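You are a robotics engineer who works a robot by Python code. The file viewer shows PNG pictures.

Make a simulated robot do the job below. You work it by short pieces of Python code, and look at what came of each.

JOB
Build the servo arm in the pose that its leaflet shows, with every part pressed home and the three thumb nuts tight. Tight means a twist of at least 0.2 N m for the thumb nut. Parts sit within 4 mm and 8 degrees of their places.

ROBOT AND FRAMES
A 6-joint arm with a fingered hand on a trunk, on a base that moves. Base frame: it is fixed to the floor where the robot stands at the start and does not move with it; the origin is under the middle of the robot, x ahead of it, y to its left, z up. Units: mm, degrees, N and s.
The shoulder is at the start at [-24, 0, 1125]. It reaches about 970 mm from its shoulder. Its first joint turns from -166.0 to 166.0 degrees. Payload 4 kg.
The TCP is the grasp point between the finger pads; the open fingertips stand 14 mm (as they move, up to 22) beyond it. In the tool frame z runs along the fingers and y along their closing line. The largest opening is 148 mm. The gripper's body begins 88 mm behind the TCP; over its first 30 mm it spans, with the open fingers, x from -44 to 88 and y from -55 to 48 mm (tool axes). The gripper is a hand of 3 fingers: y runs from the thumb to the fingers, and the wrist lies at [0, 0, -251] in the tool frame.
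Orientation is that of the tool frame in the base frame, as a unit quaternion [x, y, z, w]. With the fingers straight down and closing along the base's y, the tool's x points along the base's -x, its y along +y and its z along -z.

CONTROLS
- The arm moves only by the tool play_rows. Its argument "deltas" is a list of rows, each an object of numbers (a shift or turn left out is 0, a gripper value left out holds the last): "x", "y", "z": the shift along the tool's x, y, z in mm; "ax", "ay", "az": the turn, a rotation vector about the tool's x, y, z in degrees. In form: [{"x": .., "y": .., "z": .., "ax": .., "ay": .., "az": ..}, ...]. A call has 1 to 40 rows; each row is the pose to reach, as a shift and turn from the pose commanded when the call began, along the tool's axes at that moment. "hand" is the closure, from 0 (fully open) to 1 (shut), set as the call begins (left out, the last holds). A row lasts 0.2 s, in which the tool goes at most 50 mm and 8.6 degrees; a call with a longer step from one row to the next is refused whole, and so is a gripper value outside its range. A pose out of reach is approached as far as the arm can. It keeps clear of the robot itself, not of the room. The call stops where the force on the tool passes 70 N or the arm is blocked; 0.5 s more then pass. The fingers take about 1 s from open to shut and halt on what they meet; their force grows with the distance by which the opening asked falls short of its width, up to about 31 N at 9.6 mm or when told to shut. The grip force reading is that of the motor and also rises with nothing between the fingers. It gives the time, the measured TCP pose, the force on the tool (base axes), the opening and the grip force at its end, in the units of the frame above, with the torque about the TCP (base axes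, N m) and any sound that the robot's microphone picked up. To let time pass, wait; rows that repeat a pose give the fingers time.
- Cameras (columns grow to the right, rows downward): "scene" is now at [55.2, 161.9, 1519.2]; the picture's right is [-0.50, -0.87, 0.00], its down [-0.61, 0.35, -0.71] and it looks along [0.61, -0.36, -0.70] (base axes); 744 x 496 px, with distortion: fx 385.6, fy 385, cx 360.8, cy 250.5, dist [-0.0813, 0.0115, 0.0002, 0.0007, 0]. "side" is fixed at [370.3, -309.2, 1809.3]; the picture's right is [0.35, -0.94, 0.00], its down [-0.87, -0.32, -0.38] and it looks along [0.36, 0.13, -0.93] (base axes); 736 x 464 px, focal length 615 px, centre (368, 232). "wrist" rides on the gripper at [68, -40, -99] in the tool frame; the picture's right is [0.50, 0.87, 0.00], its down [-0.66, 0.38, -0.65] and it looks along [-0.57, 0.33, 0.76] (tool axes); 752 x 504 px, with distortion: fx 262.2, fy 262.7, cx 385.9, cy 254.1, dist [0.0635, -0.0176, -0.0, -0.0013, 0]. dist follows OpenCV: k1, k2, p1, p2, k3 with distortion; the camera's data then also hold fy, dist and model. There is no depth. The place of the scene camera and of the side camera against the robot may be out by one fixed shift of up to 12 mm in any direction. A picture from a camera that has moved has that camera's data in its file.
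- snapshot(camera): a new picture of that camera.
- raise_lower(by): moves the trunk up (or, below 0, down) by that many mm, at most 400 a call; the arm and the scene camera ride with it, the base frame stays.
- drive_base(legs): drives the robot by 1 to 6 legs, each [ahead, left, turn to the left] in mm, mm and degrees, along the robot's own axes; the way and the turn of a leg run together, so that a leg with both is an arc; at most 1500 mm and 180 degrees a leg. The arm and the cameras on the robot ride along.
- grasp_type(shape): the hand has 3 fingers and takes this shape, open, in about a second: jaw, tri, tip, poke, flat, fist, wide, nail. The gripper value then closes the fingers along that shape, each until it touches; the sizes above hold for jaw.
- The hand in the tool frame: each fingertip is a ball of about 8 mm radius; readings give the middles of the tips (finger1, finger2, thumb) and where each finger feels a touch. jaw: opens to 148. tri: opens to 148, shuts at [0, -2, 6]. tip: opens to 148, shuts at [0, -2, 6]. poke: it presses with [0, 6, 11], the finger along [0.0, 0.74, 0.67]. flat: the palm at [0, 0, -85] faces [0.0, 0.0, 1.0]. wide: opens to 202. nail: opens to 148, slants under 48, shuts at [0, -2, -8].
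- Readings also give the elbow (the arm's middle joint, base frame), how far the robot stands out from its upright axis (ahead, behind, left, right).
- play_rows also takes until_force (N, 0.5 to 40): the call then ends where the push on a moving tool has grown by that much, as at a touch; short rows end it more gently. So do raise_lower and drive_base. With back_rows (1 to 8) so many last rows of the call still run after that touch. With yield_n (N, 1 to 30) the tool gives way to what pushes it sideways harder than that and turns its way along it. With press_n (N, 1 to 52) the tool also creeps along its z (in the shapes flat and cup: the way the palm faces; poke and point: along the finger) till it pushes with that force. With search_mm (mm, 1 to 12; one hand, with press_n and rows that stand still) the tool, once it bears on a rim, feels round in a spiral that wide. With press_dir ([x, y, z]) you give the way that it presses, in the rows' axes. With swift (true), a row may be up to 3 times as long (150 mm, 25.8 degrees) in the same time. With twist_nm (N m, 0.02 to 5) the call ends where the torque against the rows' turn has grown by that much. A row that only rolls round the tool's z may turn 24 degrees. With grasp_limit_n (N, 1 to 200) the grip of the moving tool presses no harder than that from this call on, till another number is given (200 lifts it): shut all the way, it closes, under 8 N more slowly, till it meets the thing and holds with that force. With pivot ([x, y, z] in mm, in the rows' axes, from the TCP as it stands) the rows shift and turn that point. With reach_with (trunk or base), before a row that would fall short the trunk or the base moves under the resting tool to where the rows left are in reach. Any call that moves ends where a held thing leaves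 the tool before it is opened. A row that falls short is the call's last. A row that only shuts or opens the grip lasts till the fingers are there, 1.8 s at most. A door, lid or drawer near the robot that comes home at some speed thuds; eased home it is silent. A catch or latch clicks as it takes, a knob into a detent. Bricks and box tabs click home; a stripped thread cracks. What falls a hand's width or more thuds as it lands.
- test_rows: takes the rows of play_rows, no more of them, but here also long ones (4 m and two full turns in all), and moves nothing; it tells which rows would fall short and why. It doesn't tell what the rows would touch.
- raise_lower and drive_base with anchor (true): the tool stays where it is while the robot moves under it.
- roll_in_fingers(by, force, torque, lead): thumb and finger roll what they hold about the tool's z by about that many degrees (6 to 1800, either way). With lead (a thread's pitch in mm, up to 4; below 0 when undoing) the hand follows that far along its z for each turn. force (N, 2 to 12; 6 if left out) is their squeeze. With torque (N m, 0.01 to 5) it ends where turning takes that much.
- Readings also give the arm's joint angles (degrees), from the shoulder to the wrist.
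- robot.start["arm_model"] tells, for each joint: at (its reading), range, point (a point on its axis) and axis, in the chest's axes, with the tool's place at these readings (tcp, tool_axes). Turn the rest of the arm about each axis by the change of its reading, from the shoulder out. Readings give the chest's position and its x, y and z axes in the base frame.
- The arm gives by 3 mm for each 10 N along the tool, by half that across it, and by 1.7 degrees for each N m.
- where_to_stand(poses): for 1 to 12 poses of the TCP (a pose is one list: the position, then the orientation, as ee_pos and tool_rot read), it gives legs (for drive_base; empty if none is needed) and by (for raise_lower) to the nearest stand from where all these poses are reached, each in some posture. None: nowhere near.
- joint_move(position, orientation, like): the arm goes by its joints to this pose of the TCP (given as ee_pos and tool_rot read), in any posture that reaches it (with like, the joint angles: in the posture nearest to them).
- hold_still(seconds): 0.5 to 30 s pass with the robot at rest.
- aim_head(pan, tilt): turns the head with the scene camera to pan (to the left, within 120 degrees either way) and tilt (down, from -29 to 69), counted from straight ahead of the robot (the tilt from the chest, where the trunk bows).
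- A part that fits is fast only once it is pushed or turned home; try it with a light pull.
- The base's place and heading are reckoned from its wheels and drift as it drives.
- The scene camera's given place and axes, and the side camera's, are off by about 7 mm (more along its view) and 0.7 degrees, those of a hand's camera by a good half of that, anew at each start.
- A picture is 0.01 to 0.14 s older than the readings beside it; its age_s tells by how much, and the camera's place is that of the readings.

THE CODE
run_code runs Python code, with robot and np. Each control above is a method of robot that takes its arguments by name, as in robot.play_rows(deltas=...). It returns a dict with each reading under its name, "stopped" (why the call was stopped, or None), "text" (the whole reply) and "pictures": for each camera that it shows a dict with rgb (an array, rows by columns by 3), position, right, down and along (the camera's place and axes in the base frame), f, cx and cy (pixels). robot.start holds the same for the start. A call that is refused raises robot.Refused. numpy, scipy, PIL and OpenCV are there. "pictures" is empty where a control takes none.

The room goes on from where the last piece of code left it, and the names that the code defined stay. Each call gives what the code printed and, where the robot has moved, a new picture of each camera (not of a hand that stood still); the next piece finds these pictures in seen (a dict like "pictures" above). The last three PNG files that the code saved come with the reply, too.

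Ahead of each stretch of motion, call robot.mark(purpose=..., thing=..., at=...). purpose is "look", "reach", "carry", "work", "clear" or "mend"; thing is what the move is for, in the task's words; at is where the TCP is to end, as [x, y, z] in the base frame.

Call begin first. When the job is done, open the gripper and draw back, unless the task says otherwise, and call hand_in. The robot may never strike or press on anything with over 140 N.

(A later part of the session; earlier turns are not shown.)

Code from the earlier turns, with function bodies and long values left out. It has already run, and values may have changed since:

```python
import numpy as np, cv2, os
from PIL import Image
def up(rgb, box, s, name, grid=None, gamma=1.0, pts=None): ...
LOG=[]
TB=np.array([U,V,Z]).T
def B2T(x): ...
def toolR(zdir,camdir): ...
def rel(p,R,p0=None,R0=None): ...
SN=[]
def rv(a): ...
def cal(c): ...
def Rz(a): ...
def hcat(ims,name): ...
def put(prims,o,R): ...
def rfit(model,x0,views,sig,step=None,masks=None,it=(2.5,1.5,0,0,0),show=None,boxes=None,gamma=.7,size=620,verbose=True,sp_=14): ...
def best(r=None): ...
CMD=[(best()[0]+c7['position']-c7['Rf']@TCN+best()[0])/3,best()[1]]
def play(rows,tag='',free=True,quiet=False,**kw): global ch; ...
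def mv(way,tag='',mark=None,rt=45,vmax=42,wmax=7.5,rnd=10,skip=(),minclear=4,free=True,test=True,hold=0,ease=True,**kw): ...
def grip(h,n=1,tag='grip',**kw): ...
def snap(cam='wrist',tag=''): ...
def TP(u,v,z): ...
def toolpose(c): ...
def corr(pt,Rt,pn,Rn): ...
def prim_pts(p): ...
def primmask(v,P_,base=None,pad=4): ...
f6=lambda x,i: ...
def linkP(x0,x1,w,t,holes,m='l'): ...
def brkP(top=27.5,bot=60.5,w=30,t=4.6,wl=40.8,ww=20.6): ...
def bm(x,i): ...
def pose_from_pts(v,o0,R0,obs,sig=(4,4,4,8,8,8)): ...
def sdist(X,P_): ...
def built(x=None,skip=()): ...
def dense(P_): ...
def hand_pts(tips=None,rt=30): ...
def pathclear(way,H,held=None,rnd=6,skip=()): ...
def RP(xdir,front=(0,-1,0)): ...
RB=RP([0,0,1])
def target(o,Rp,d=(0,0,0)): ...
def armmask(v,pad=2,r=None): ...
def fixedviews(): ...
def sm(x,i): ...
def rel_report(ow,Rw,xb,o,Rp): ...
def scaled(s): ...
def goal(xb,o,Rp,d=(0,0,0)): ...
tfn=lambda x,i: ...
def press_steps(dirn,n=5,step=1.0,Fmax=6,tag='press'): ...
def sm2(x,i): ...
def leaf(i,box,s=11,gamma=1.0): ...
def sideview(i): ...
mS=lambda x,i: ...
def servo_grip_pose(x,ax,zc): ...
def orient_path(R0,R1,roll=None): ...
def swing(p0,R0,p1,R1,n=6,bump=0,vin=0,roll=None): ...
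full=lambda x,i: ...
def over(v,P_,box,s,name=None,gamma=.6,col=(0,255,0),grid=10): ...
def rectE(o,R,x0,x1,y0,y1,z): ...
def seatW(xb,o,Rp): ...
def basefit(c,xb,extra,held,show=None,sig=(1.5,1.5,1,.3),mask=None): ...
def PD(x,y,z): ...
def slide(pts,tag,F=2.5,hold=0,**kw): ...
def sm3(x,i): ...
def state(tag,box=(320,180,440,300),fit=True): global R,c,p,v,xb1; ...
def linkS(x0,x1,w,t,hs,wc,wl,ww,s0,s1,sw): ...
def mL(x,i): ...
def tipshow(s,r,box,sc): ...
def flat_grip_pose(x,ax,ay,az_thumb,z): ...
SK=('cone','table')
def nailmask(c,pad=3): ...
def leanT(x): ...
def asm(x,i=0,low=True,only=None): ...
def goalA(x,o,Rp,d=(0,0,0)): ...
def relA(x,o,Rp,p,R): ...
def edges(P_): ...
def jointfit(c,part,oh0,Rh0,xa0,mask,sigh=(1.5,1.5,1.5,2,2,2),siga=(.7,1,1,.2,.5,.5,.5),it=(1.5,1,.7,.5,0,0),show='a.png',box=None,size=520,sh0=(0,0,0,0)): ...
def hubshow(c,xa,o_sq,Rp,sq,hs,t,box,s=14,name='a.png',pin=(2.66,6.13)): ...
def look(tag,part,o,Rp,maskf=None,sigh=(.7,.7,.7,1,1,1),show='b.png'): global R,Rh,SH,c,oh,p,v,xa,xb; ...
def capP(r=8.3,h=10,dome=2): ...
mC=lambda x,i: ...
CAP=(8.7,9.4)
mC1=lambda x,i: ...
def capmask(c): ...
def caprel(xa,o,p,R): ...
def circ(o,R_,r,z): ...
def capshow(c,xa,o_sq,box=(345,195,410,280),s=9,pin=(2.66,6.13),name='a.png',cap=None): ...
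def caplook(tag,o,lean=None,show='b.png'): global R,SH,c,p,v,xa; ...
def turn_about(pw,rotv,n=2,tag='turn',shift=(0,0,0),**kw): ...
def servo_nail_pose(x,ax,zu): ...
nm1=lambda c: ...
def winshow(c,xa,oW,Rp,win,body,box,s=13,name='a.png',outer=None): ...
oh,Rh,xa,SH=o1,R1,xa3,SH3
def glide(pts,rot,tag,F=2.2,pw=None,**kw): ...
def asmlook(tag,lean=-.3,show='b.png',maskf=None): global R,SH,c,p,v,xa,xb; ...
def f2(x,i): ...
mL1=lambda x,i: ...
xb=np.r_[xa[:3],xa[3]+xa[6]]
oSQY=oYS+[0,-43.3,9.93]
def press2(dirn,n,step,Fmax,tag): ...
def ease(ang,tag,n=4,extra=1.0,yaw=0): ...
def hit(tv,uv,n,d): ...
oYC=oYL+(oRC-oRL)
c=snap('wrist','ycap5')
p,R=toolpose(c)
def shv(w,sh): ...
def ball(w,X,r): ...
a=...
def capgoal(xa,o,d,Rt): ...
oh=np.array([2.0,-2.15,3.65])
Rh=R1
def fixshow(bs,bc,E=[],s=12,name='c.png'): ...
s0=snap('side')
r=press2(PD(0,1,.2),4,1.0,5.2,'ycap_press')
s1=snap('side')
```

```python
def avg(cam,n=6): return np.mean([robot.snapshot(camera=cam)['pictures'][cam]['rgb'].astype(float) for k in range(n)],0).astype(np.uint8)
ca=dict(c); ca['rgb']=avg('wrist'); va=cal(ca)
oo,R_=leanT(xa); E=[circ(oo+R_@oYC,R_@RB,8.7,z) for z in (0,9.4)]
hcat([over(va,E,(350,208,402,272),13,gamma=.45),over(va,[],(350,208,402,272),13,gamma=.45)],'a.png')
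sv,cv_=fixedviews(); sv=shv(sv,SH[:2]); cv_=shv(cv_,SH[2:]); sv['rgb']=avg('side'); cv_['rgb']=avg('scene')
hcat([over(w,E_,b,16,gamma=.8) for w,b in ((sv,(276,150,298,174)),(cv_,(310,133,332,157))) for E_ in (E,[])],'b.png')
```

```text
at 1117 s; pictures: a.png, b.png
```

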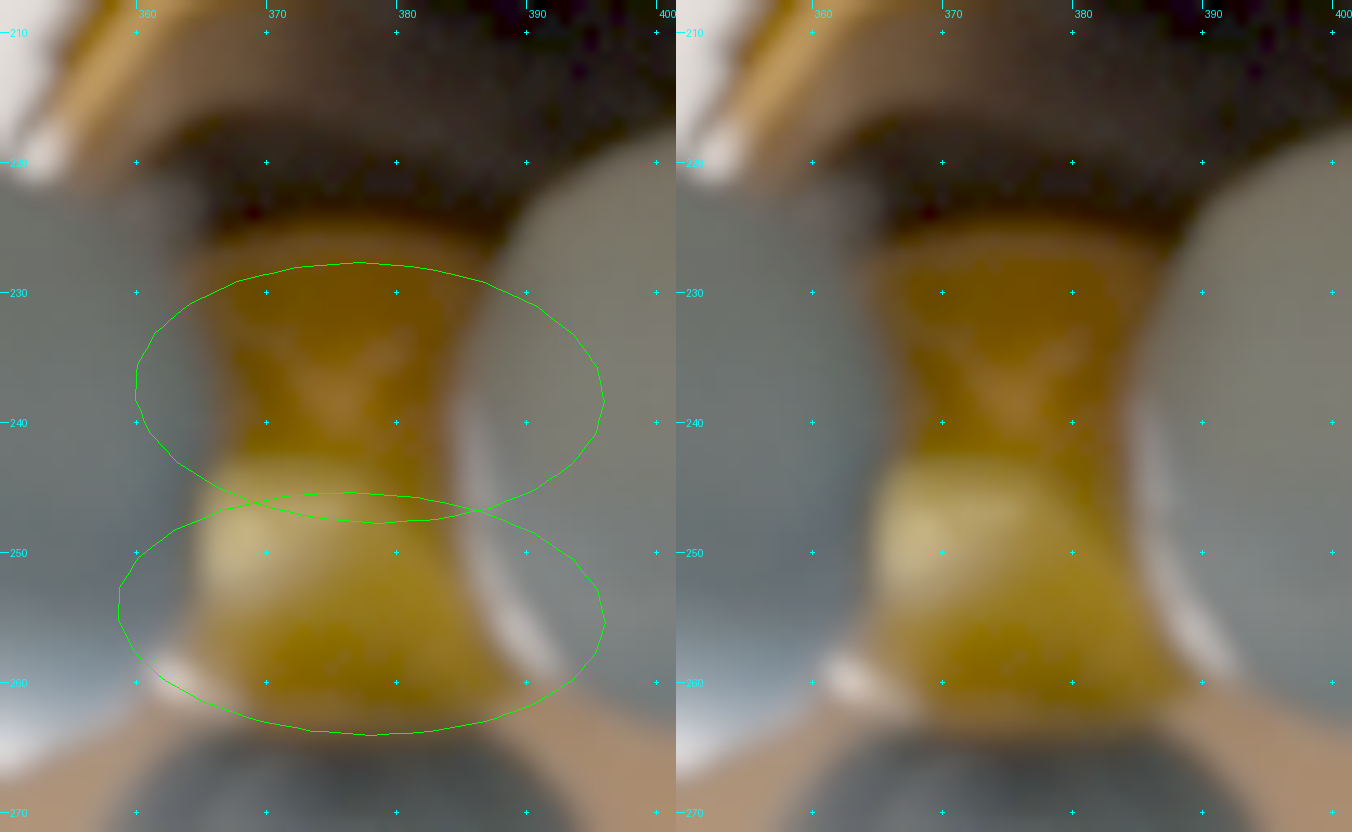

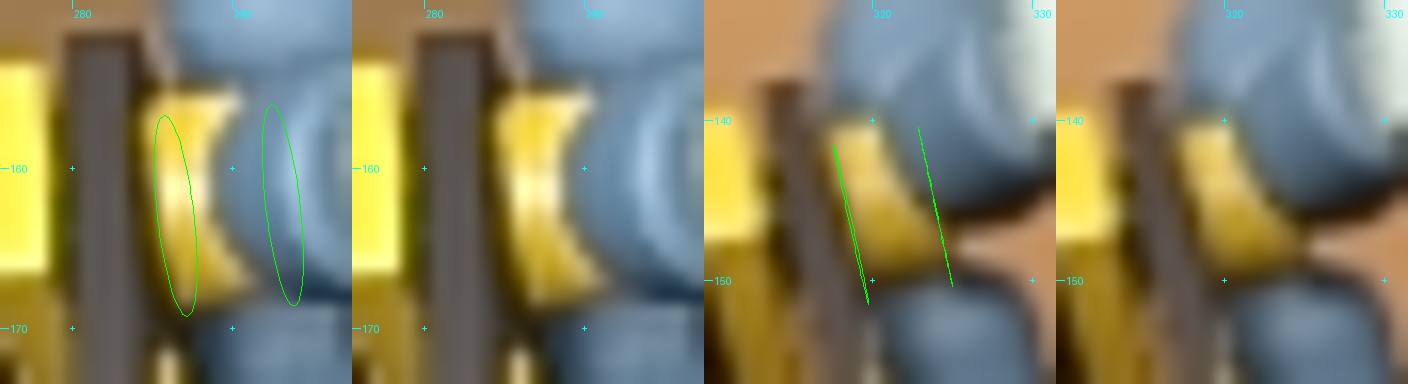

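```python
def rock(pw,amp=3.5,n=8,shift=(0,0,0),tag='rock',ph=0,**kw):
    pm,Rm=best(); pw=pw+CMD[0]-pm; rows=[]
    for k in range(n+1):
        a=ph+2*np.pi*k/n; Q=rv(PD(amp*np.cos(a),0,amp*np.sin(a))); rows.append(rel(pw+Q@(CMD[0]-pw)+PD(*shift),Q@CMD[1],*CMD))
    rows.append(rel(CMD[0]+PD(*shift),CMD[1],*CMD))
    return play(rows,tag,free=False,**kw)
pm,Rm=best(); r=rock(pm+Rm@oh,3.5,8,shift=(0,-.8,0),ph=np.pi); print(r['fingertips'],r.get('touch'),r.get('heard'))
```

```text
[rock] t=1119.6 T [ 360.52  635.89 1057.46] dev [ 2.54 -0.31  0.73] F(T) [ 5.1 -0.2  0.9] M(T) [ 0.01 -0.04  0.  ] open 14.6 grip 6.1 q [  5  68  52  90 110 144]
[[11.5, 6.4, -9.2], [-12.2, 5.6, -9.3], [-0.2, -15.3, -9.6]] [[7.6, 2.0, -3.9], [-7.6, 3.3, -1.8], [0.8, -8.9, -4.3]] None
at 1120 s; pictures: scene, wrist, side
```

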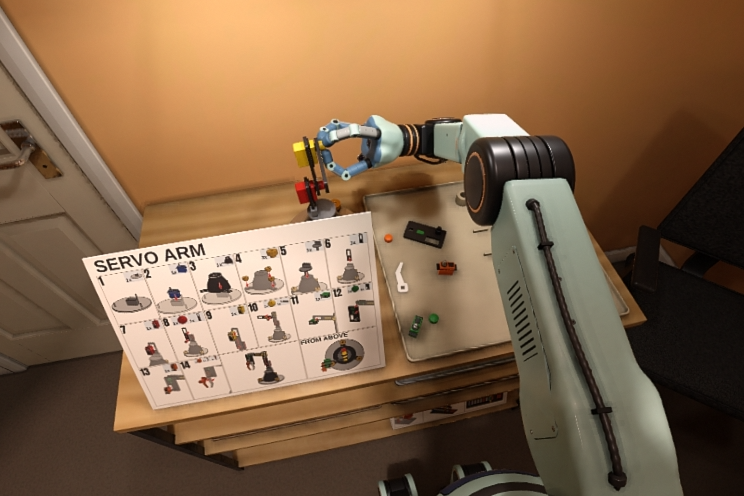

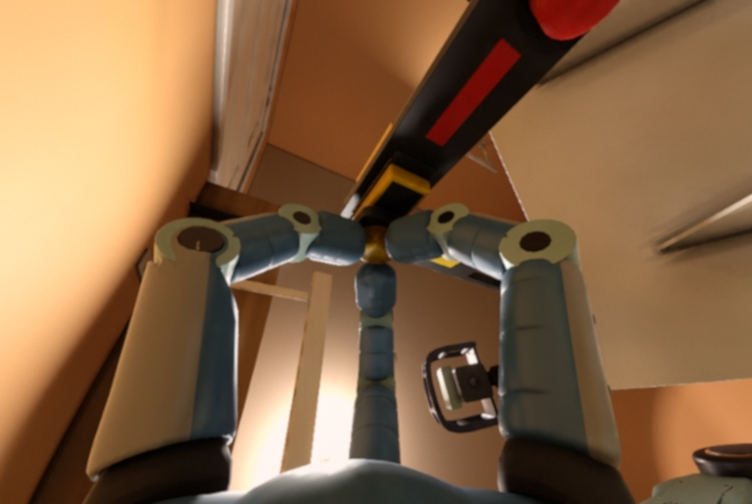

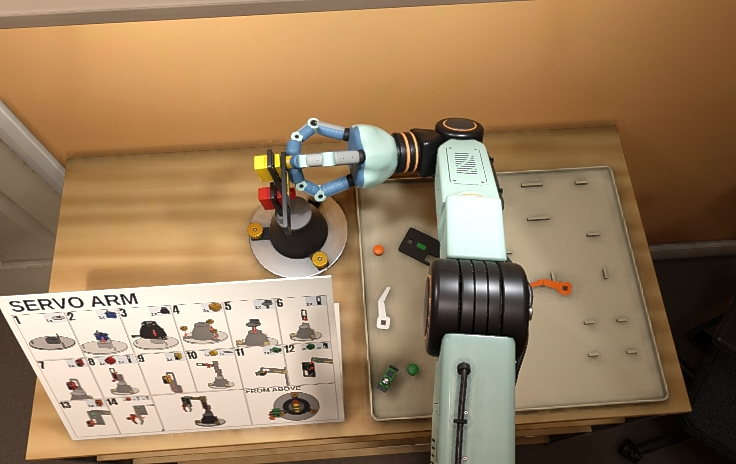

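```python
print(LOG[540]['text']); print([ (i,LOG[i]['tag'],LOG[i]['heard']) for i in range(len(LOG)) if 'heard' in LOG[i]])
for i in range(529,544): print(i,LOG[i]['tag'],B2T(best(LOG[i])[0]).round(1),B2T(LOG[i]['wrist_force']).round(1),LOG[i]['fingertips'],LOG[i].get('touch'))
ims=[up(SN[i]['rgb'],(345,205,407,280),5,None,grid=10,gamma=.5) for i in (230,233,236,239,242)]
hcat(ims,'a.png')
```

```text
time_s: 1028.6
ee_pos: [731.9, -60.0, 957.9]
tool_rot: [0.614, -0.378, -0.587, -0.368]
wrist_force: [-0.7, 0.1, -1.2]
torque: [0.0, -0.01, -0.01]
opening: 21.1
grip_force: 0.0
shape: nail
fingertips: [[17.2, 8.1, -9.0], [-15.9, 9.2, -8.1], [0.2, -19.1, -8.1]]
joint angles: [6.2, 68.2, 0.0, 58.5, 81.2, 96.8, 134.6]
elbow: [576.9, -353.1, 1181.7]
joints allow a turn about the tool's z of: [30.0, -300.0]
trunk travel left (down, up): [-275.0, 42.0]
robot x, y, heading: [240.9, -440.9, 21.6]
stands out: [676.0, 278.0, 344.0, 260.0]
chest position: [190.3, -463.3, 1129.9]
chest axes: [[0.9227, 0.3622, -0.1321], [-0.3654, 0.9309, 0.0], [0.123, 0.0482, 0.9912]]
head pan, tilt: [-8.0, 55.0]
heard: snap
stops so far: 2
[(28, 'blue9', 'snap'), (32, 'rel', 'pop'), (63, 'touch', 'snap'), (451, 'wiggle', 'snap'), (505, 'red_press', 'snap'), (524, 'rlink_press', 'snap'), (540, 'rcap_off', 'snap'), (558, 'yel_press', 'snap'), (581, 'ylink_press', 'snap')]
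529 rcap_carry [372.  638.1 958.5] [-0.4  0.2 -0.5] [[12.6, 6.0, -7.6], [-13.4, 6.4, -9.0], [-0.5, -15.1, -9.4]] [[8.4, 4.3, -7.6], [-8.3, 3.0, -8.4], [1.0, -10.1, -7.2]]
530 rcap_on [353.6 638.1 959.8] [-0.4  0.2  0.6] [[12.6, 6.0, -7.6], [-13.8, 7.1, -8.8], [-0.5, -15.1, -9.4]] [[7.8, 2.9, -8.4], [-7.7, 3.1, -8.0], [-1.0, -9.3, -7.4]]
531 rcap_press [352.9 638.2 959.5] [2.5 0.  1.4] [[12.6, 6.0, -7.6], [-13.8, 7.1, -8.8], [-0.5, -15.1, -9.4]] [[7.0, 2.3, -8.0], [-8.2, 4.4, -6.2], [-0.5, -9.0, -7.5]]
532 rcap_press [351.4 638.1 959.4] [ 3.3 -0.9  1.2] [[12.6, 6.0, -7.6], [-13.8, 7.1, -8.8], [-0.5, -15.1, -9.4]] [[8.5, 3.0, -7.6], [-7.8, 4.1, -8.0], [-0.3, -8.6, -8.2]]
533 rcap_press [350.6 637.3 958.5] [3.8 0.4 1.4] [[13.2, 6.6, -8.9], [-13.8, 7.1, -8.8], [-0.1, -14.7, -9.8]] [[8.2, 3.1, -8.7], [-7.8, 3.5, -8.4], [0.2, -9.4, -9.2]]
534 rcap_tilt [350.  637.1 959.1] [ 2.  -0.3  0.7] [[13.2, 6.6, -8.9], [-13.8, 7.1, -8.8], [-0.1, -14.7, -9.8]] [[8.1, 2.9, -8.6], [-7.9, 4.5, -9.4], [0.6, -9.5, -8.3]]
535 rcap_press [349.5 638.1 959.2] [ 2.3 -0.5  0.7] [[13.4, 6.9, -8.4], [-14.1, 7.0, -9.5], [-0.1, -14.7, -9.8]] [[8.1, 4.3, -9.2], [-7.8, 3.5, -8.7], [0.2, -8.4, -9.5]]
536 rcap_press [349.4 638.1 959.3] [ 1.2 -0.3  0.6] [[13.4, 6.9, -8.4], [-14.1, 7.0, -9.5], [-0.1, -14.7, -9.8]] [[8.0, 4.8, -9.1], [-8.4, 3.7, -8.7], [-0.1, -8.9, -8.4]]
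537 rcap_press [348.2 638.4 959.3] [ 2.7 -0.1  1.2] [[13.4, 6.9, -8.4], [-14.1, 7.0, -9.5], [-0.1, -14.7, -9.8]] [[7.8, 3.9, -9.1], [-8.2, 4.1, -8.9], [0.0, -8.8, -10.0]]
538 rcap_press [347.8 638.2 959.3] [3.2 0.2 0. ] [[12.3, 7.0, -9.6], [-12.5, 7.9, -8.9], [-0.1, -14.7, -9.8]] [[8.2, 4.7, -8.7], [-7.6, 4.1, -8.6], [-0.2, -9.1, -10.4]]
539 rcap_press [347.5 638.1 959.2] [ 4.6 -0.5  2.4] [[12.3, 7.0, -9.6], [-12.5, 7.9, -8.9], [-0.1, -14.7, -9.8]] [[8.0, 4.1, -9.1], [-8.7, 4.7, -8.8], [-0.4, -8.6, -11.2]]
540 rcap_off [363.  638.  957.6] [-0.4 -0.6 -1.2] [[17.2, 8.1, -9.0], [-15.9, 9.2, -8.1], [0.2, -19.1, -8.1]] None
541 rcap_shut [364.4 638.9 958. ] [-1.2 -0.3 -0.3] [[8.2, 5.9, -8.0], [-8.7, 5.6, -8.9], [0.3, -9.6, -8.2]] None
542 rcap_press2 [358.1 639.7 959.5] [3.8 0.2 0.9] [[8.7, 5.3, -9.4], [-8.5, 4.3, -7.9], [0.0, -9.4, -9.6]] [None, [-6.4, 1.3, -1.0], [3.4, -4.2, -0.8]]
543 rcap_back [363.9 638.7 959.3] [-0.4  0.1  0. ] [[8.7, 5.3, -9.4], [-8.3, 5.1, -7.8], [0.4, -10.0, -7.7]] None
at 1120 s; pictures: a.png
```

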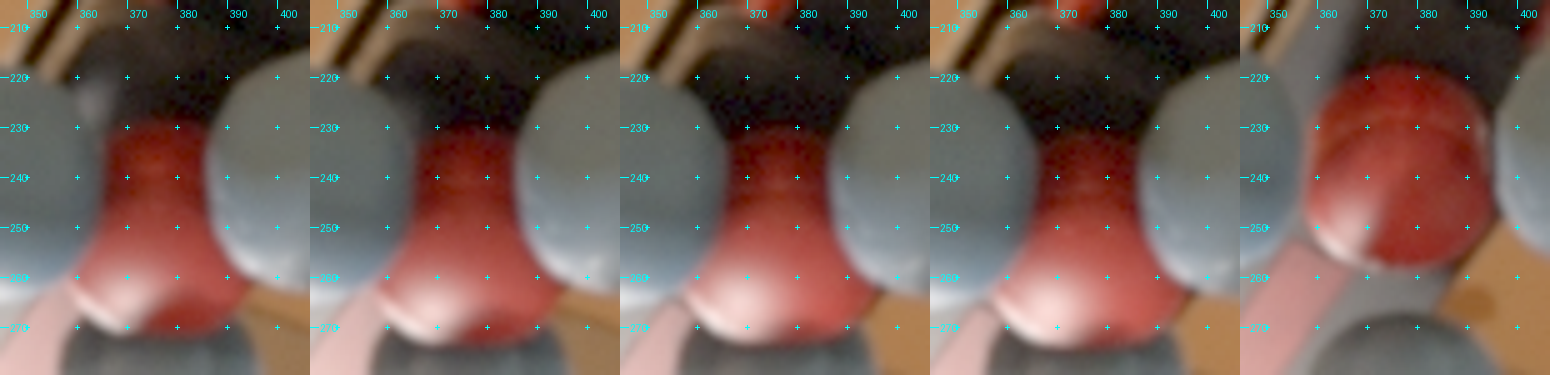

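```python
ims=[]
for i in (309,310,311,312):
    s=SN[i]; w=cal(s)
    x=rfit(lambda x,i:put(capP(*CAP),TP(x[0],x[1],805.8),np.eye(3)),np.array([483.,593.]),[w],[5,5],step=[.25,.25],it=(3,2.5,1.5,1,0,0),show='t.png',size=360,verbose=False)
    d=TP(x[0],x[1],815)-w['position']; print(s['tag'],x.round(1),'angle',np.degrees(np.arccos(-d[2]/np.linalg.norm(d))).round(1),np.linalg.norm(d).round())
    ims.append(Image.open('t.png').copy())
hcat(ims,'a.png')
e=caplook('ycap13',oYC,lean=-5.3); print(xa)
ca=dict(c); ca['rgb']=avg('wrist',8); va=cal(ca); g=ca['rgb'].astype(float)
import matplotlib; matplotlib.use('Agg'); import matplotlib.pyplot as plt
fig,a=plt.subplots(1,1,figsize=(10,4))
for u in (370,375,380): a.plot(np.arange(215,272),g[215:272,u-1:u+2,0].mean(1),label=str(u)); a.plot(np.arange(215,272),g[215:272,u-1:u+2,2].mean(1),'--')
a.legend(); a.grid(); fig.savefig('c.png')
```

```text
ycap1 [483.2 594.4] angle 60.2 189.0
ycap2 [483.7 594.5] angle 56.5 176.0
ycap3 [483.1 594.1] angle 53.6 188.0
ycap4 [483.1 594.1] angle 59.4 177.0
fit [  2.    -2.15   3.65   0.     0.     0.   346.84 639.58 810.01  88.72  -5.04  -0.82   0.25  -1.65   1.2   -2.01   1.46] 
   +- [0.   0.   0.   0.   0.   0.   0.04 0.03 0.02 0.06 0.02 0.02 0.05 0.11 0.15 0.12 0.17] res [7.6, 21.5, 19.7] last step 0.08
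cap minus seat [0.53 1.7  0.22] axis [-0.1 -1.4]
[346.84 639.58 810.01  88.72  -5.04  -0.82   0.25]
Traceback (most recent call last):
  File "code313", line 10, in <module>
    import matplotlib; matplotlib.use('Agg'); import matplotlib.pyplot as plt
    ^^^^^^^^^^^^^^^^^
ModuleNotFoundError: No module named 'matplotlib'
at 1120 s; pictures: t.png, a.png, b.png
```

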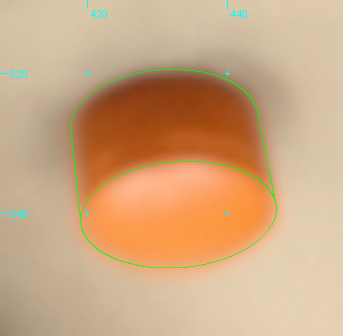

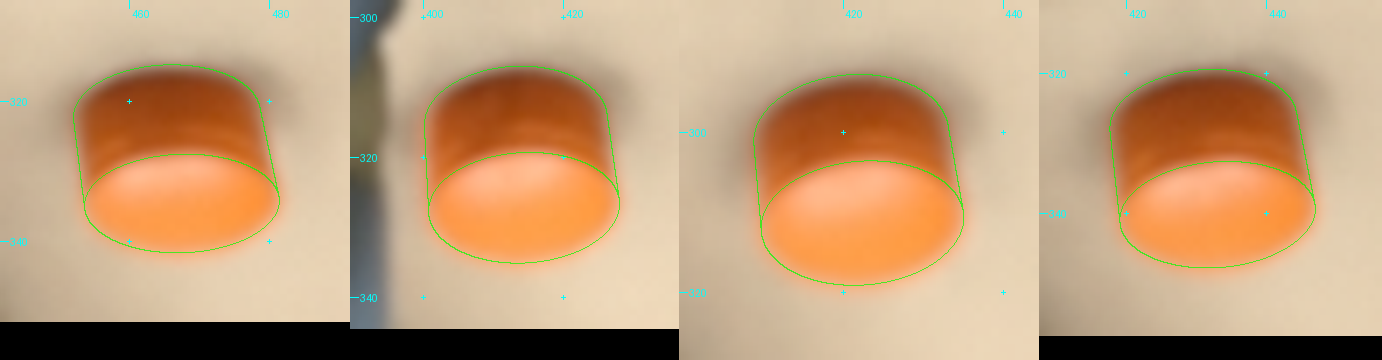

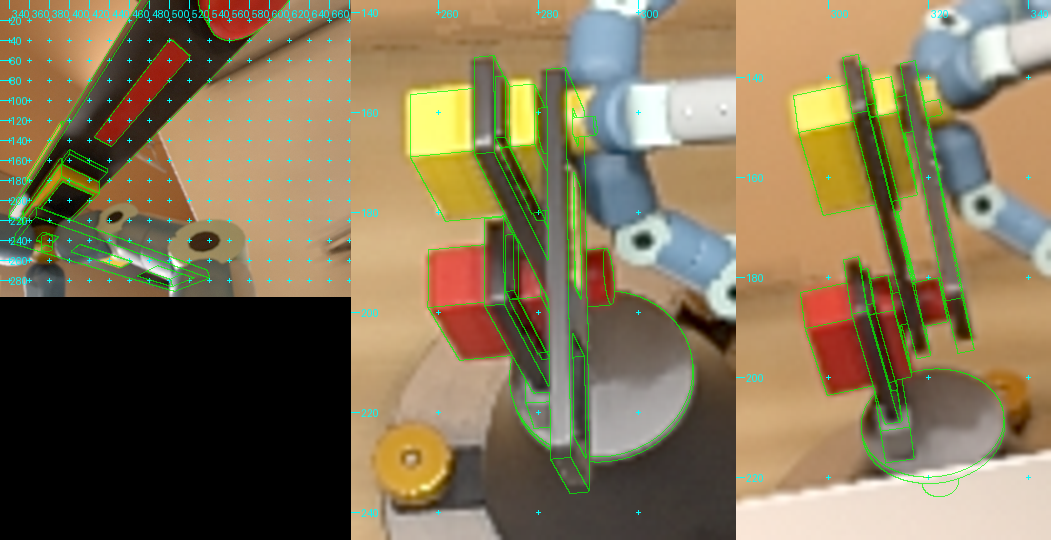

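```python
robot.mark(purpose='work',thing='yellow cap',at=[float(x) for x in TP(377,636.5,1052.8)])
d=(TB@Rz(xb[3])).T@(TP(376.5,636.5,1052.9)-CMD[0]); print(d)
r=glide([d*t for t in (.15,.35,.55,.75,.9,1)],(1.0,0,0),'ycap_ease',F=None); print(r.get('heard'))
e=caplook('ycap14',oYC,lean=0.3); print(xa)
fixshow((288,148,316,176),(318,132,346,160),[circ(p+R@oh,R@Rh,8.7,z) for z in (0,9.4)])
```

```text
[  0.46 -18.52  -3.83]
[ycap_ease] t=1121.0 T [ 376.41  635.76 1053.86] dev [-0.09 -0.74  0.96] F(T) [-0.6 -0.3 -0.4] M(T) [ 0.    0.   -0.03] open 14.9 grip 3.5 q [  6  69  50  91 112 145]
   went (plate XYZ) [  0.  -15.9  -3.6] [[13.0, 6.4, -8.4], [-11.9, 5.9, -8.9], [-0.2, -15.3, -9.6]] [[8.3, 3.3, -5.1], [-7.8, 2.4, -1.9], [0.0, -9.5, -5.0]]
None
fit [  2.    -2.15   3.65   0.     0.     0.   346.62 638.95 809.83  89.21   0.28  -0.85   0.37  -1.76   0.68  -1.39   0.79] 
   +- [0.   0.   0.   0.   0.   0.   0.04 0.03 0.02 0.05 0.02 0.02 0.05 0.1  0.14 0.11 0.17] res [8.8, 20.1, 19.1] last step 0.07
cap minus seat [ 0.5   0.35 -0.64] axis [-0.6  3.1]
[346.62 638.95 809.83  89.21   0.28  -0.85   0.37]
at 1121 s; pictures: scene, wrist, side, b.png, c.png
```

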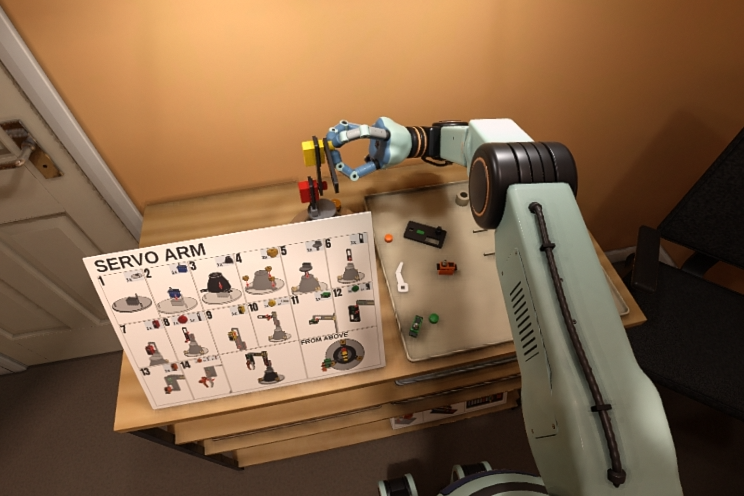

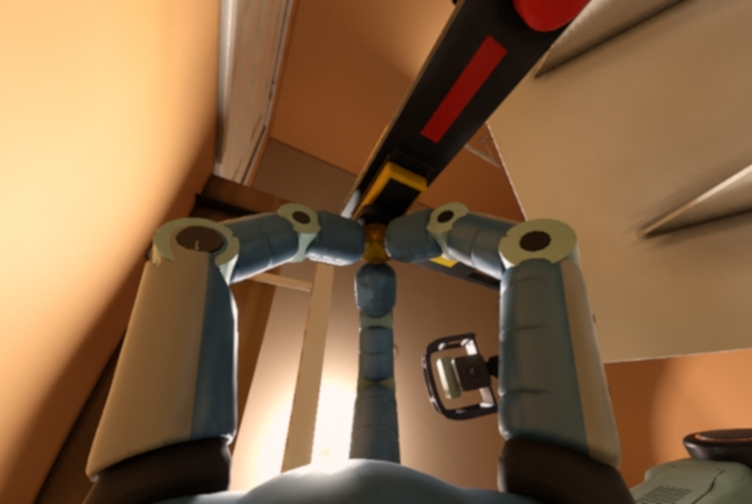

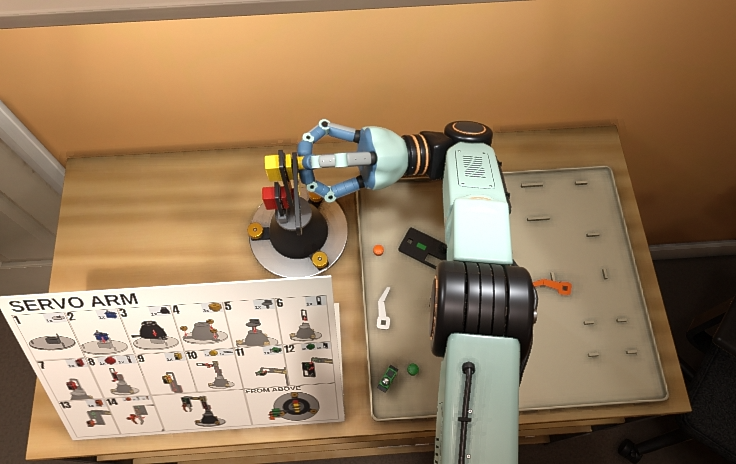

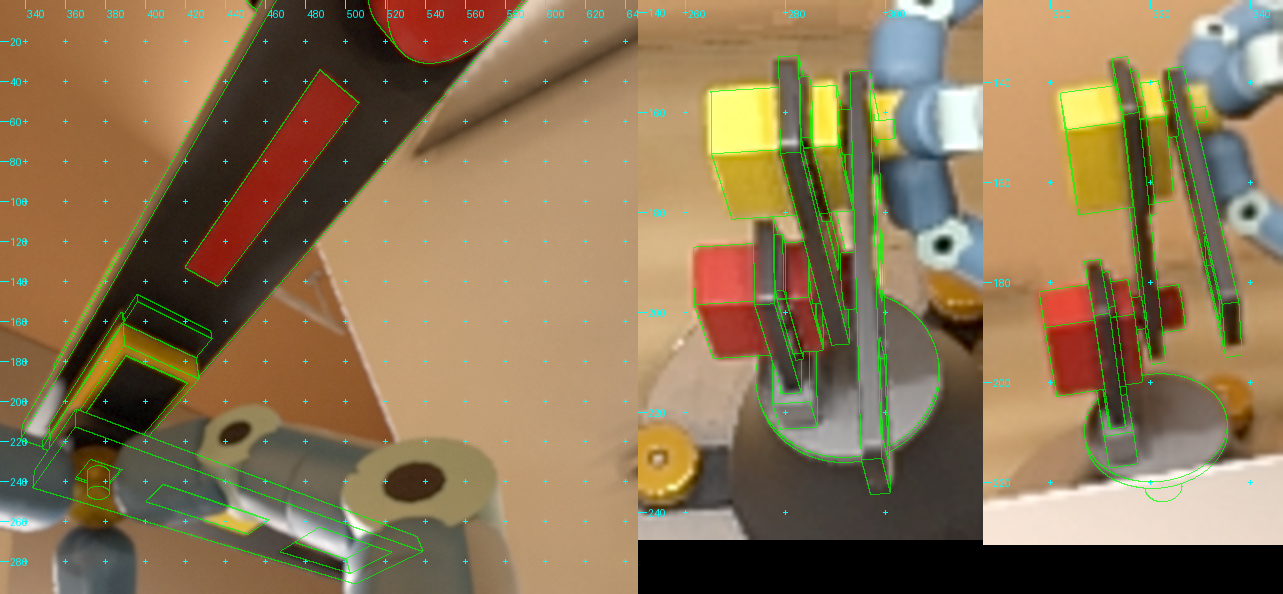

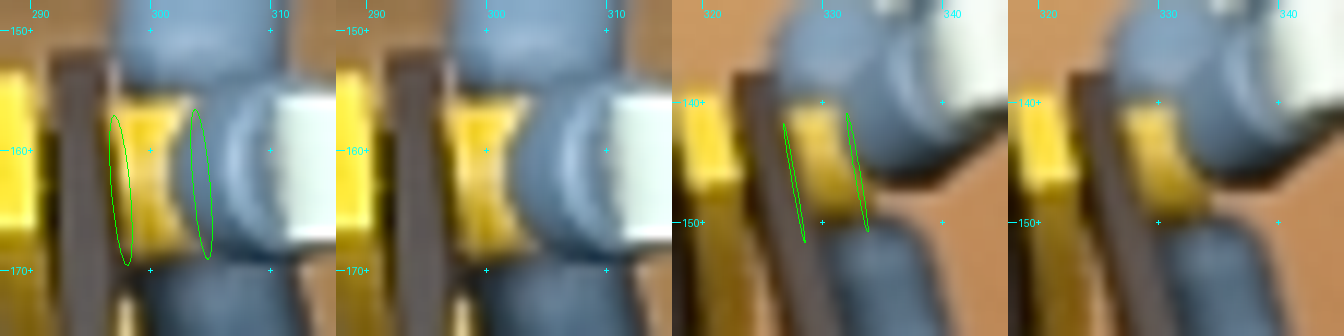

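```python
pn,Rn=toolpose(c); oo,R_=leanT(xa); capc=oo+R_@oYC
r=grip(.86,3,tag='ycap_open'); print(r.get('heard'))
r=slide([(0,-2,0),(0,-5,0),(0,-9,0),(0,-12,0)],'ycap_back',F=None); print(r.get('heard'))
c=snap('wrist','ycap15'); v=cal(c); ca=dict(c); ca['rgb']=avg('wrist',4); va=cal(ca)
_,_,xa,SH=jointfit(c,None,oh,Rh,xa,primmask(v,put(capP(*CAP),capc,R_@RB),nailmask(c,2),3),siga=(.7,1,1,.2,2,.7,.5),it=(2,1.5,1,.5,0,0),sh0=SH,size=640,show='b.png')
oo,R_=leanT(xa); E=[circ(oo+R_@oYC,R_@RB,8.7,z) for z in (0,9.4)]
hcat([over(va,E,(340,185,412,265),9,gamma=.5),over(va,[],(340,185,412,265),9,gamma=.5)],'a.png')
fixshow((288,148,316,176),(318,132,346,160),E)
```

```text
[ycap_open] t=1122.5 T [ 376.53  635.82 1053.91] dev [ 0.04 -0.68  1.01] F(T) [-0.  -1.  -1.2] M(T) [0.   0.   0.04] open 20.1 grip 0.0 q [  6  69  50  91 112 145]
   meanF(T) [-0.11  0.1  -0.08]
   tips [[16.2, 8.5, -8.2], [-15.8, 8.6, -8.0], [0.9, -18.0, -7.9]] touch None
None
[ycap_back] t=1123.8 T [ 388.43  636.5  1052.91] dev [-0.07  0.1   0.01] F(T) [-0.3 -0.3  0.2] M(T) [ 0.01 -0.02  0.01] open 20.3 grip 0.1 q [  7  70  49  90 113 145]
   went (plate XYZ) [  0.8 -11.9  -1. ]
None
fit [  2.    -2.15   3.65   0.     0.     0.   347.15 639.35 809.4   89.12   0.9   -0.3    0.34  -1.48   0.73  -1.25   0.73] 
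   +- [0.   0.   0.   0.   0.   0.   0.04 0.03 0.02 0.06 0.03 0.02 0.05 0.09 0.12 0.1  0.16] res [9.6, 17.0, 19.0] last step 0.05
at 1124 s; pictures: scene, wrist, side, b.png, a.png, c.png
```

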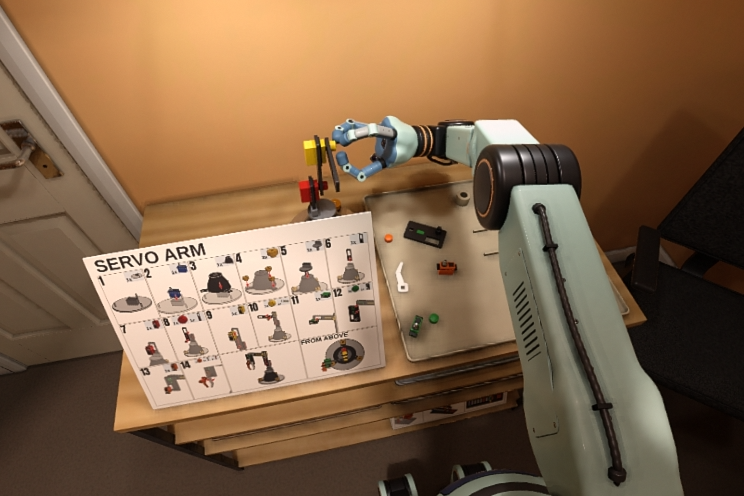

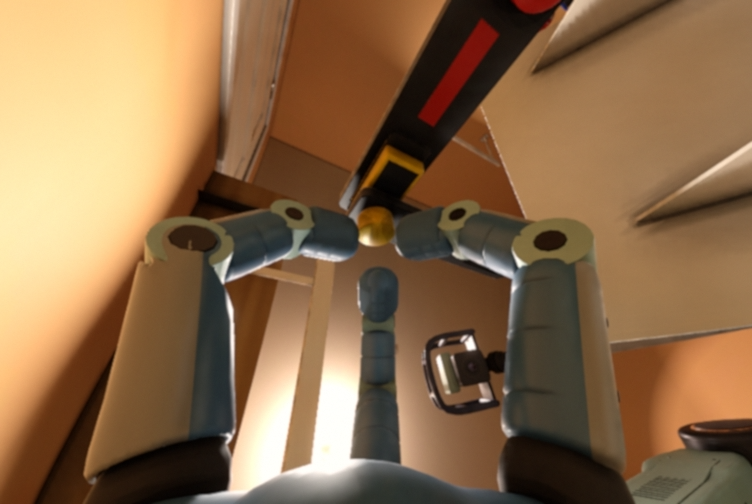

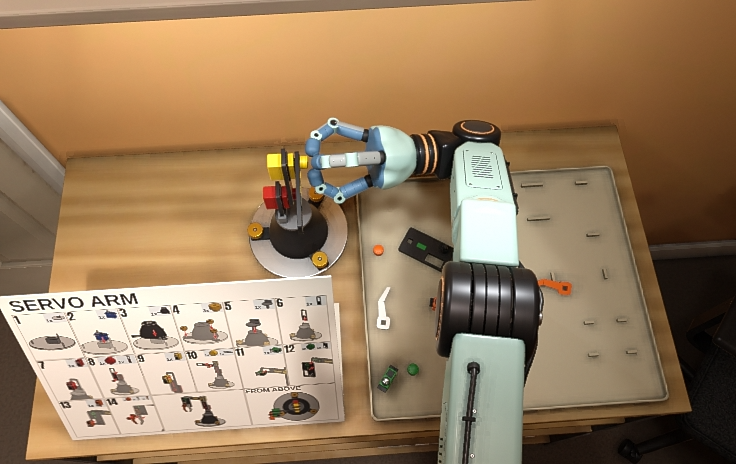

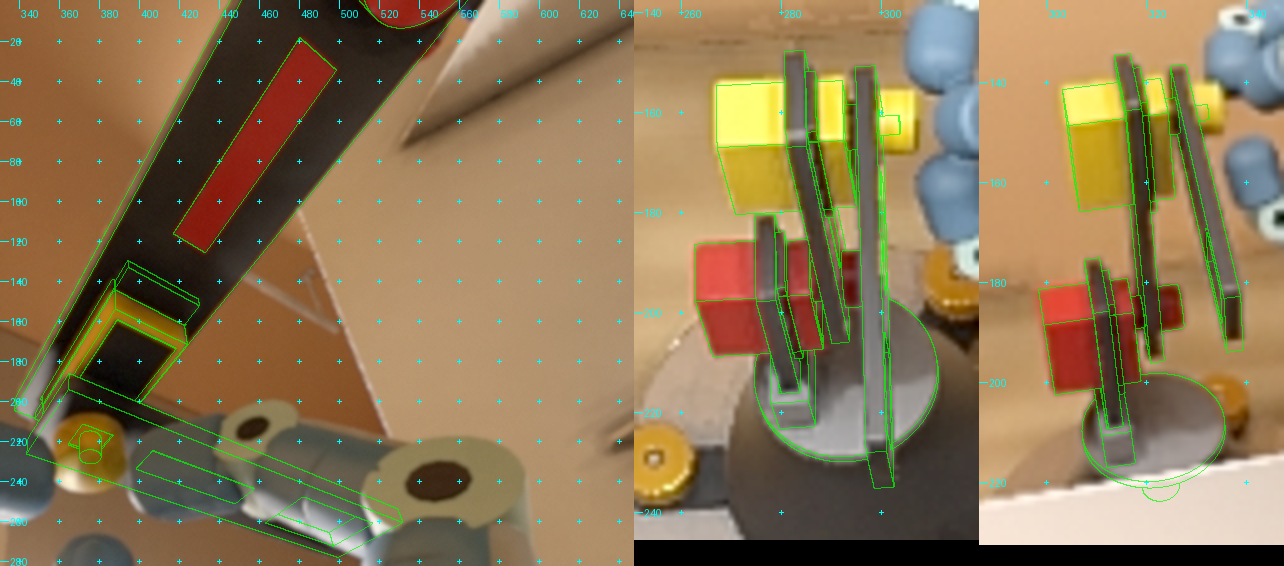

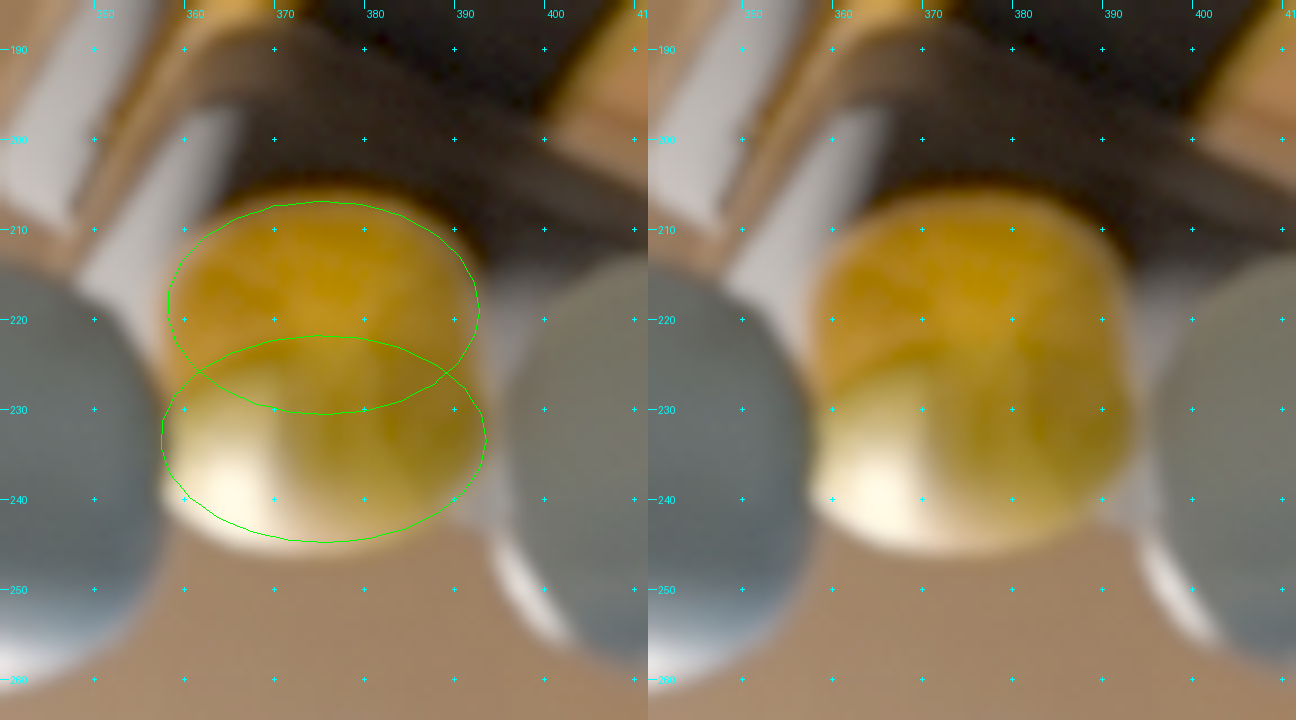

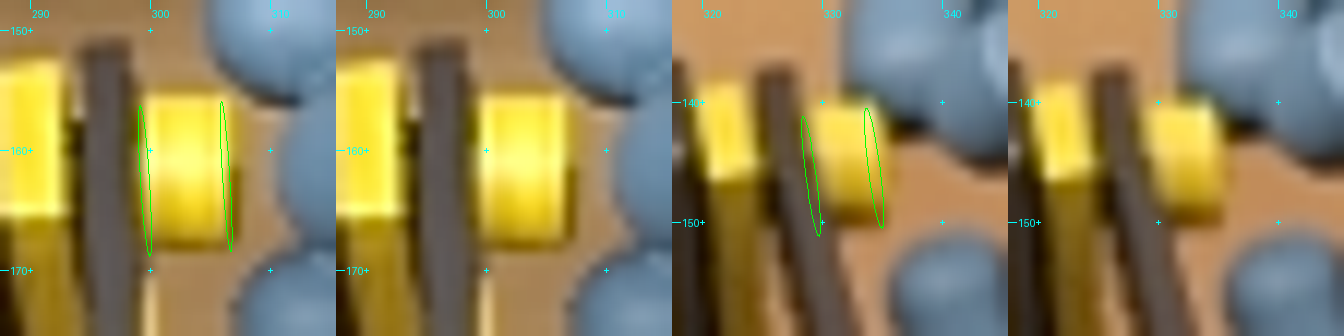

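```python
pn,Rn=toolpose(c); oo,R_=leanT(xa); top=oo+R_@(oYC+[0,-9.9,0])
Rp_=rv(PD(-3.5,0,0))@toolR(PD(0,1,0),PD(.5,0,-.866))
pc,Rc=corr(top+PD(0,-5,.5),Rp_,pn,Rn)
r=mv([(CMD[0]+PD(0,-3,0),CMD[1]),(pc,Rc)],'ycap_front',rt=18,skip=SK,rnd=0,wmax=6)
r=grip(1.0,2,tag='ycap_shut')
c=snap('wrist','ycap16'); p,R=toolpose(c); print((R_.T@(p-top)).round(1))
r=slide([(0,2,0),(0,4,0),(0,6,0),(0,8,.3),(0,10,.8),(0,12,1.3),(0,14,1.8),(0,16,2.3),(0,18,2.8)],'ycap_top',F=2.5); print(r['fingertips'],r.get('touch'))
if 'heard' not in r: r=press2(PD(0,1,.25),8,1.1,4.6,'ycap_press'); print(r['fingertips'],r.get('touch'))
```

```text
[ycap_front] t=1125.3 T [ 390.54  637.62 1053.14] dev [ 1.07 -0.87  1.1 ] F(T) [ 0.1  0.6 -0.3] M(T) [ 0.01 -0.    0.01] open 20.3 grip 0.1 q [  9  56  65  81  98 140]
[ycap_shut] t=1126.8 T [ 390.28  637.39 1053.  ] dev [ 0.49 -0.85  0.63] F(T) [-0.3  0.4 -0.3] M(T) [ 0.   -0.01  0.01] open 0.3 grip 5.8 q [  9  56  65  80  98 140]
   meanF(T) [-0.06 -0.01 -0.09]
   tips [[6.0, 3.5, -8.1], [-6.9, 4.0, -7.3], [0.3, -7.1, -8.1]] touch None
[-0.5 -6.   0.9]
[ycap_top] t=1129.0 T [ 373.45  637.64 1056.1 ] dev [ 1.66 -0.74  0.93] F(T) [ 0.9 -0.5  0.5] M(T) [-0.02 -0.    0.01] open 0.3 grip 5.4 q [  7  56  66  81  97 140]
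   went (plate XYZ) [ 0.1 16.8  3.1]
[[6.0, 3.5, -8.1], [-6.9, 4.0, -7.3], [-0.3, -7.1, -6.8]] None
went 2.2 F 2.2 [ 2.7 -0.5  2.1] [ 2.7 -0.5  2.1]  
went 3.3 F 2.6 [ 2.5  0.3 -0.4] [ 2.5  0.3 -0.4]  
went 3.3 F 1.7 [ 1.9 -1.2  0.9] [ 1.9 -1.2  0.9]  
went 4.6 F 2.6 [ 2.7 -0.1  0.3] [ 2.7 -0.1  0.3]  
went 5.4 F 2.1 [2.4 0.7 1.5] [2.4 0.7 1.5]  
went 6.4 F 3.3 [3.6 0.9 1.3] [3.6 0.9 1.3]  
went 7.1 F 4.5 [4.6 0.6 0.4] [4.6 0.6 0.4]  
went 7.6 F 6.0 [ 5.8 -0.5 -0.6] [ 5.8 -0.5 -0.6]  
[[6.0, 3.5, -8.1], [-5.7, 3.5, -7.5], [-0.6, -6.0, -8.3]] None
at 1133 s; pictures: scene, wrist, side
```

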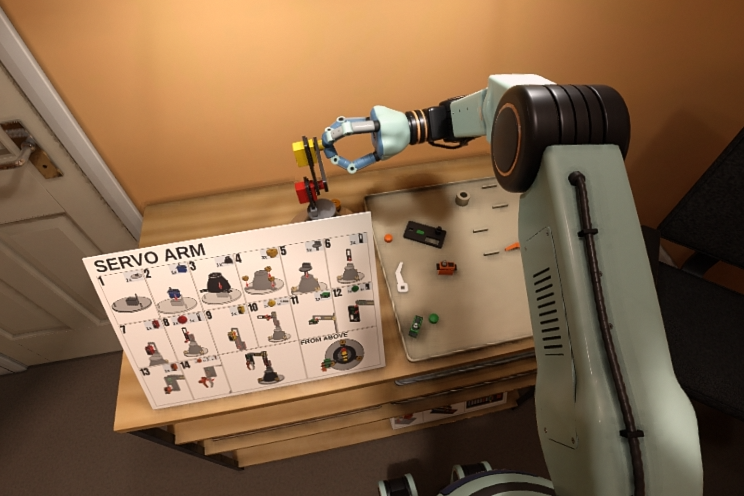

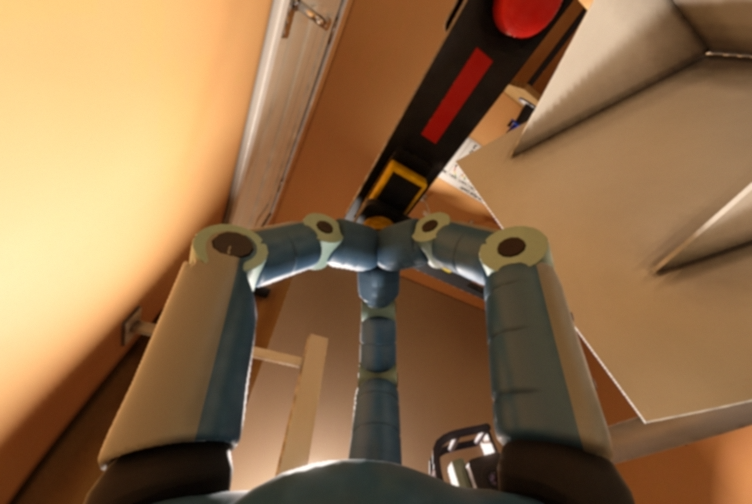

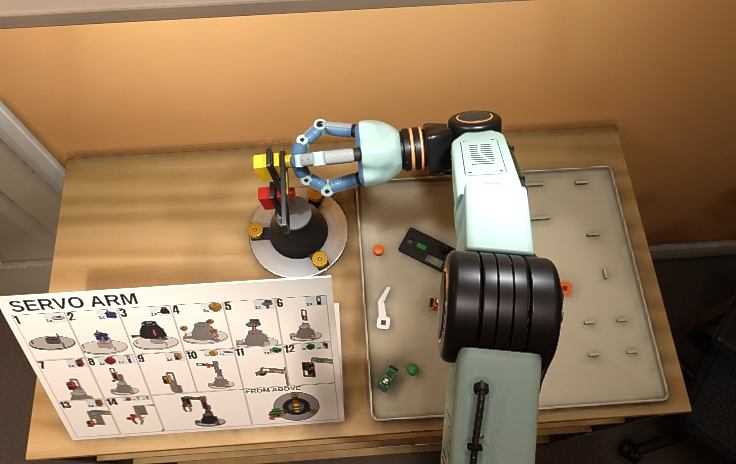

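```python
rs=robot.snapshot(camera='side'); print(rs['text']); print(list(rs.keys()))
c=snap('wrist','ycap17'); v=cal(c); ca=dict(c); ca['rgb']=avg('wrist',4); va=cal(ca)
x0=xa.copy(); x0[4]=-5.3
_,_,x1,SH=jointfit(c,None,oh,Rh,x0,nailmask(c,3),siga=(.7,1,1,.5,2,.7,.5),it=(2,1.5,1,.5,0,0),sh0=SH,size=640,show='b.png')
oo,R_=leanT(x1); E=[circ(oo+R_@oYC,R_@RB,8.7,z) for z in (0,9.4)]
sv,cv_=fixedviews(); sv=shv(sv,SH[:2]); cv_=shv(cv_,SH[2:]); sv['rgb']=avg('side'); cv_['rgb']=avg('scene')
hcat([over(w,E_,b,14,gamma=.8) for w,b in ((sv,(274,150,300,174)),(cv_,(308,133,334,157))) for E_ in (E,[])],'c.png')
hcat([up(sv['rgb'],(240,140,360,285),6,None,grid=20),over(va,E,(345,185,412,245),9,gamma=.5)],'a.png')
```

```text
taken
['stopped', 'text', 'taken', 'pictures']
fit [  2.    -2.15   3.65   0.     0.     0.   347.37 639.16 809.82  88.76  -5.69  -0.     0.4   -1.77   1.04  -2.13   1.27] 
   +- [0.   0.   0.   0.   0.   0.   0.04 0.03 0.02 0.06 0.03 0.02 0.05 0.1  0.14 0.11 0.17] res [6.6, 21.2, 20.0] last step 0.07
at 1133 s; pictures: b.png, c.png, a.png
```

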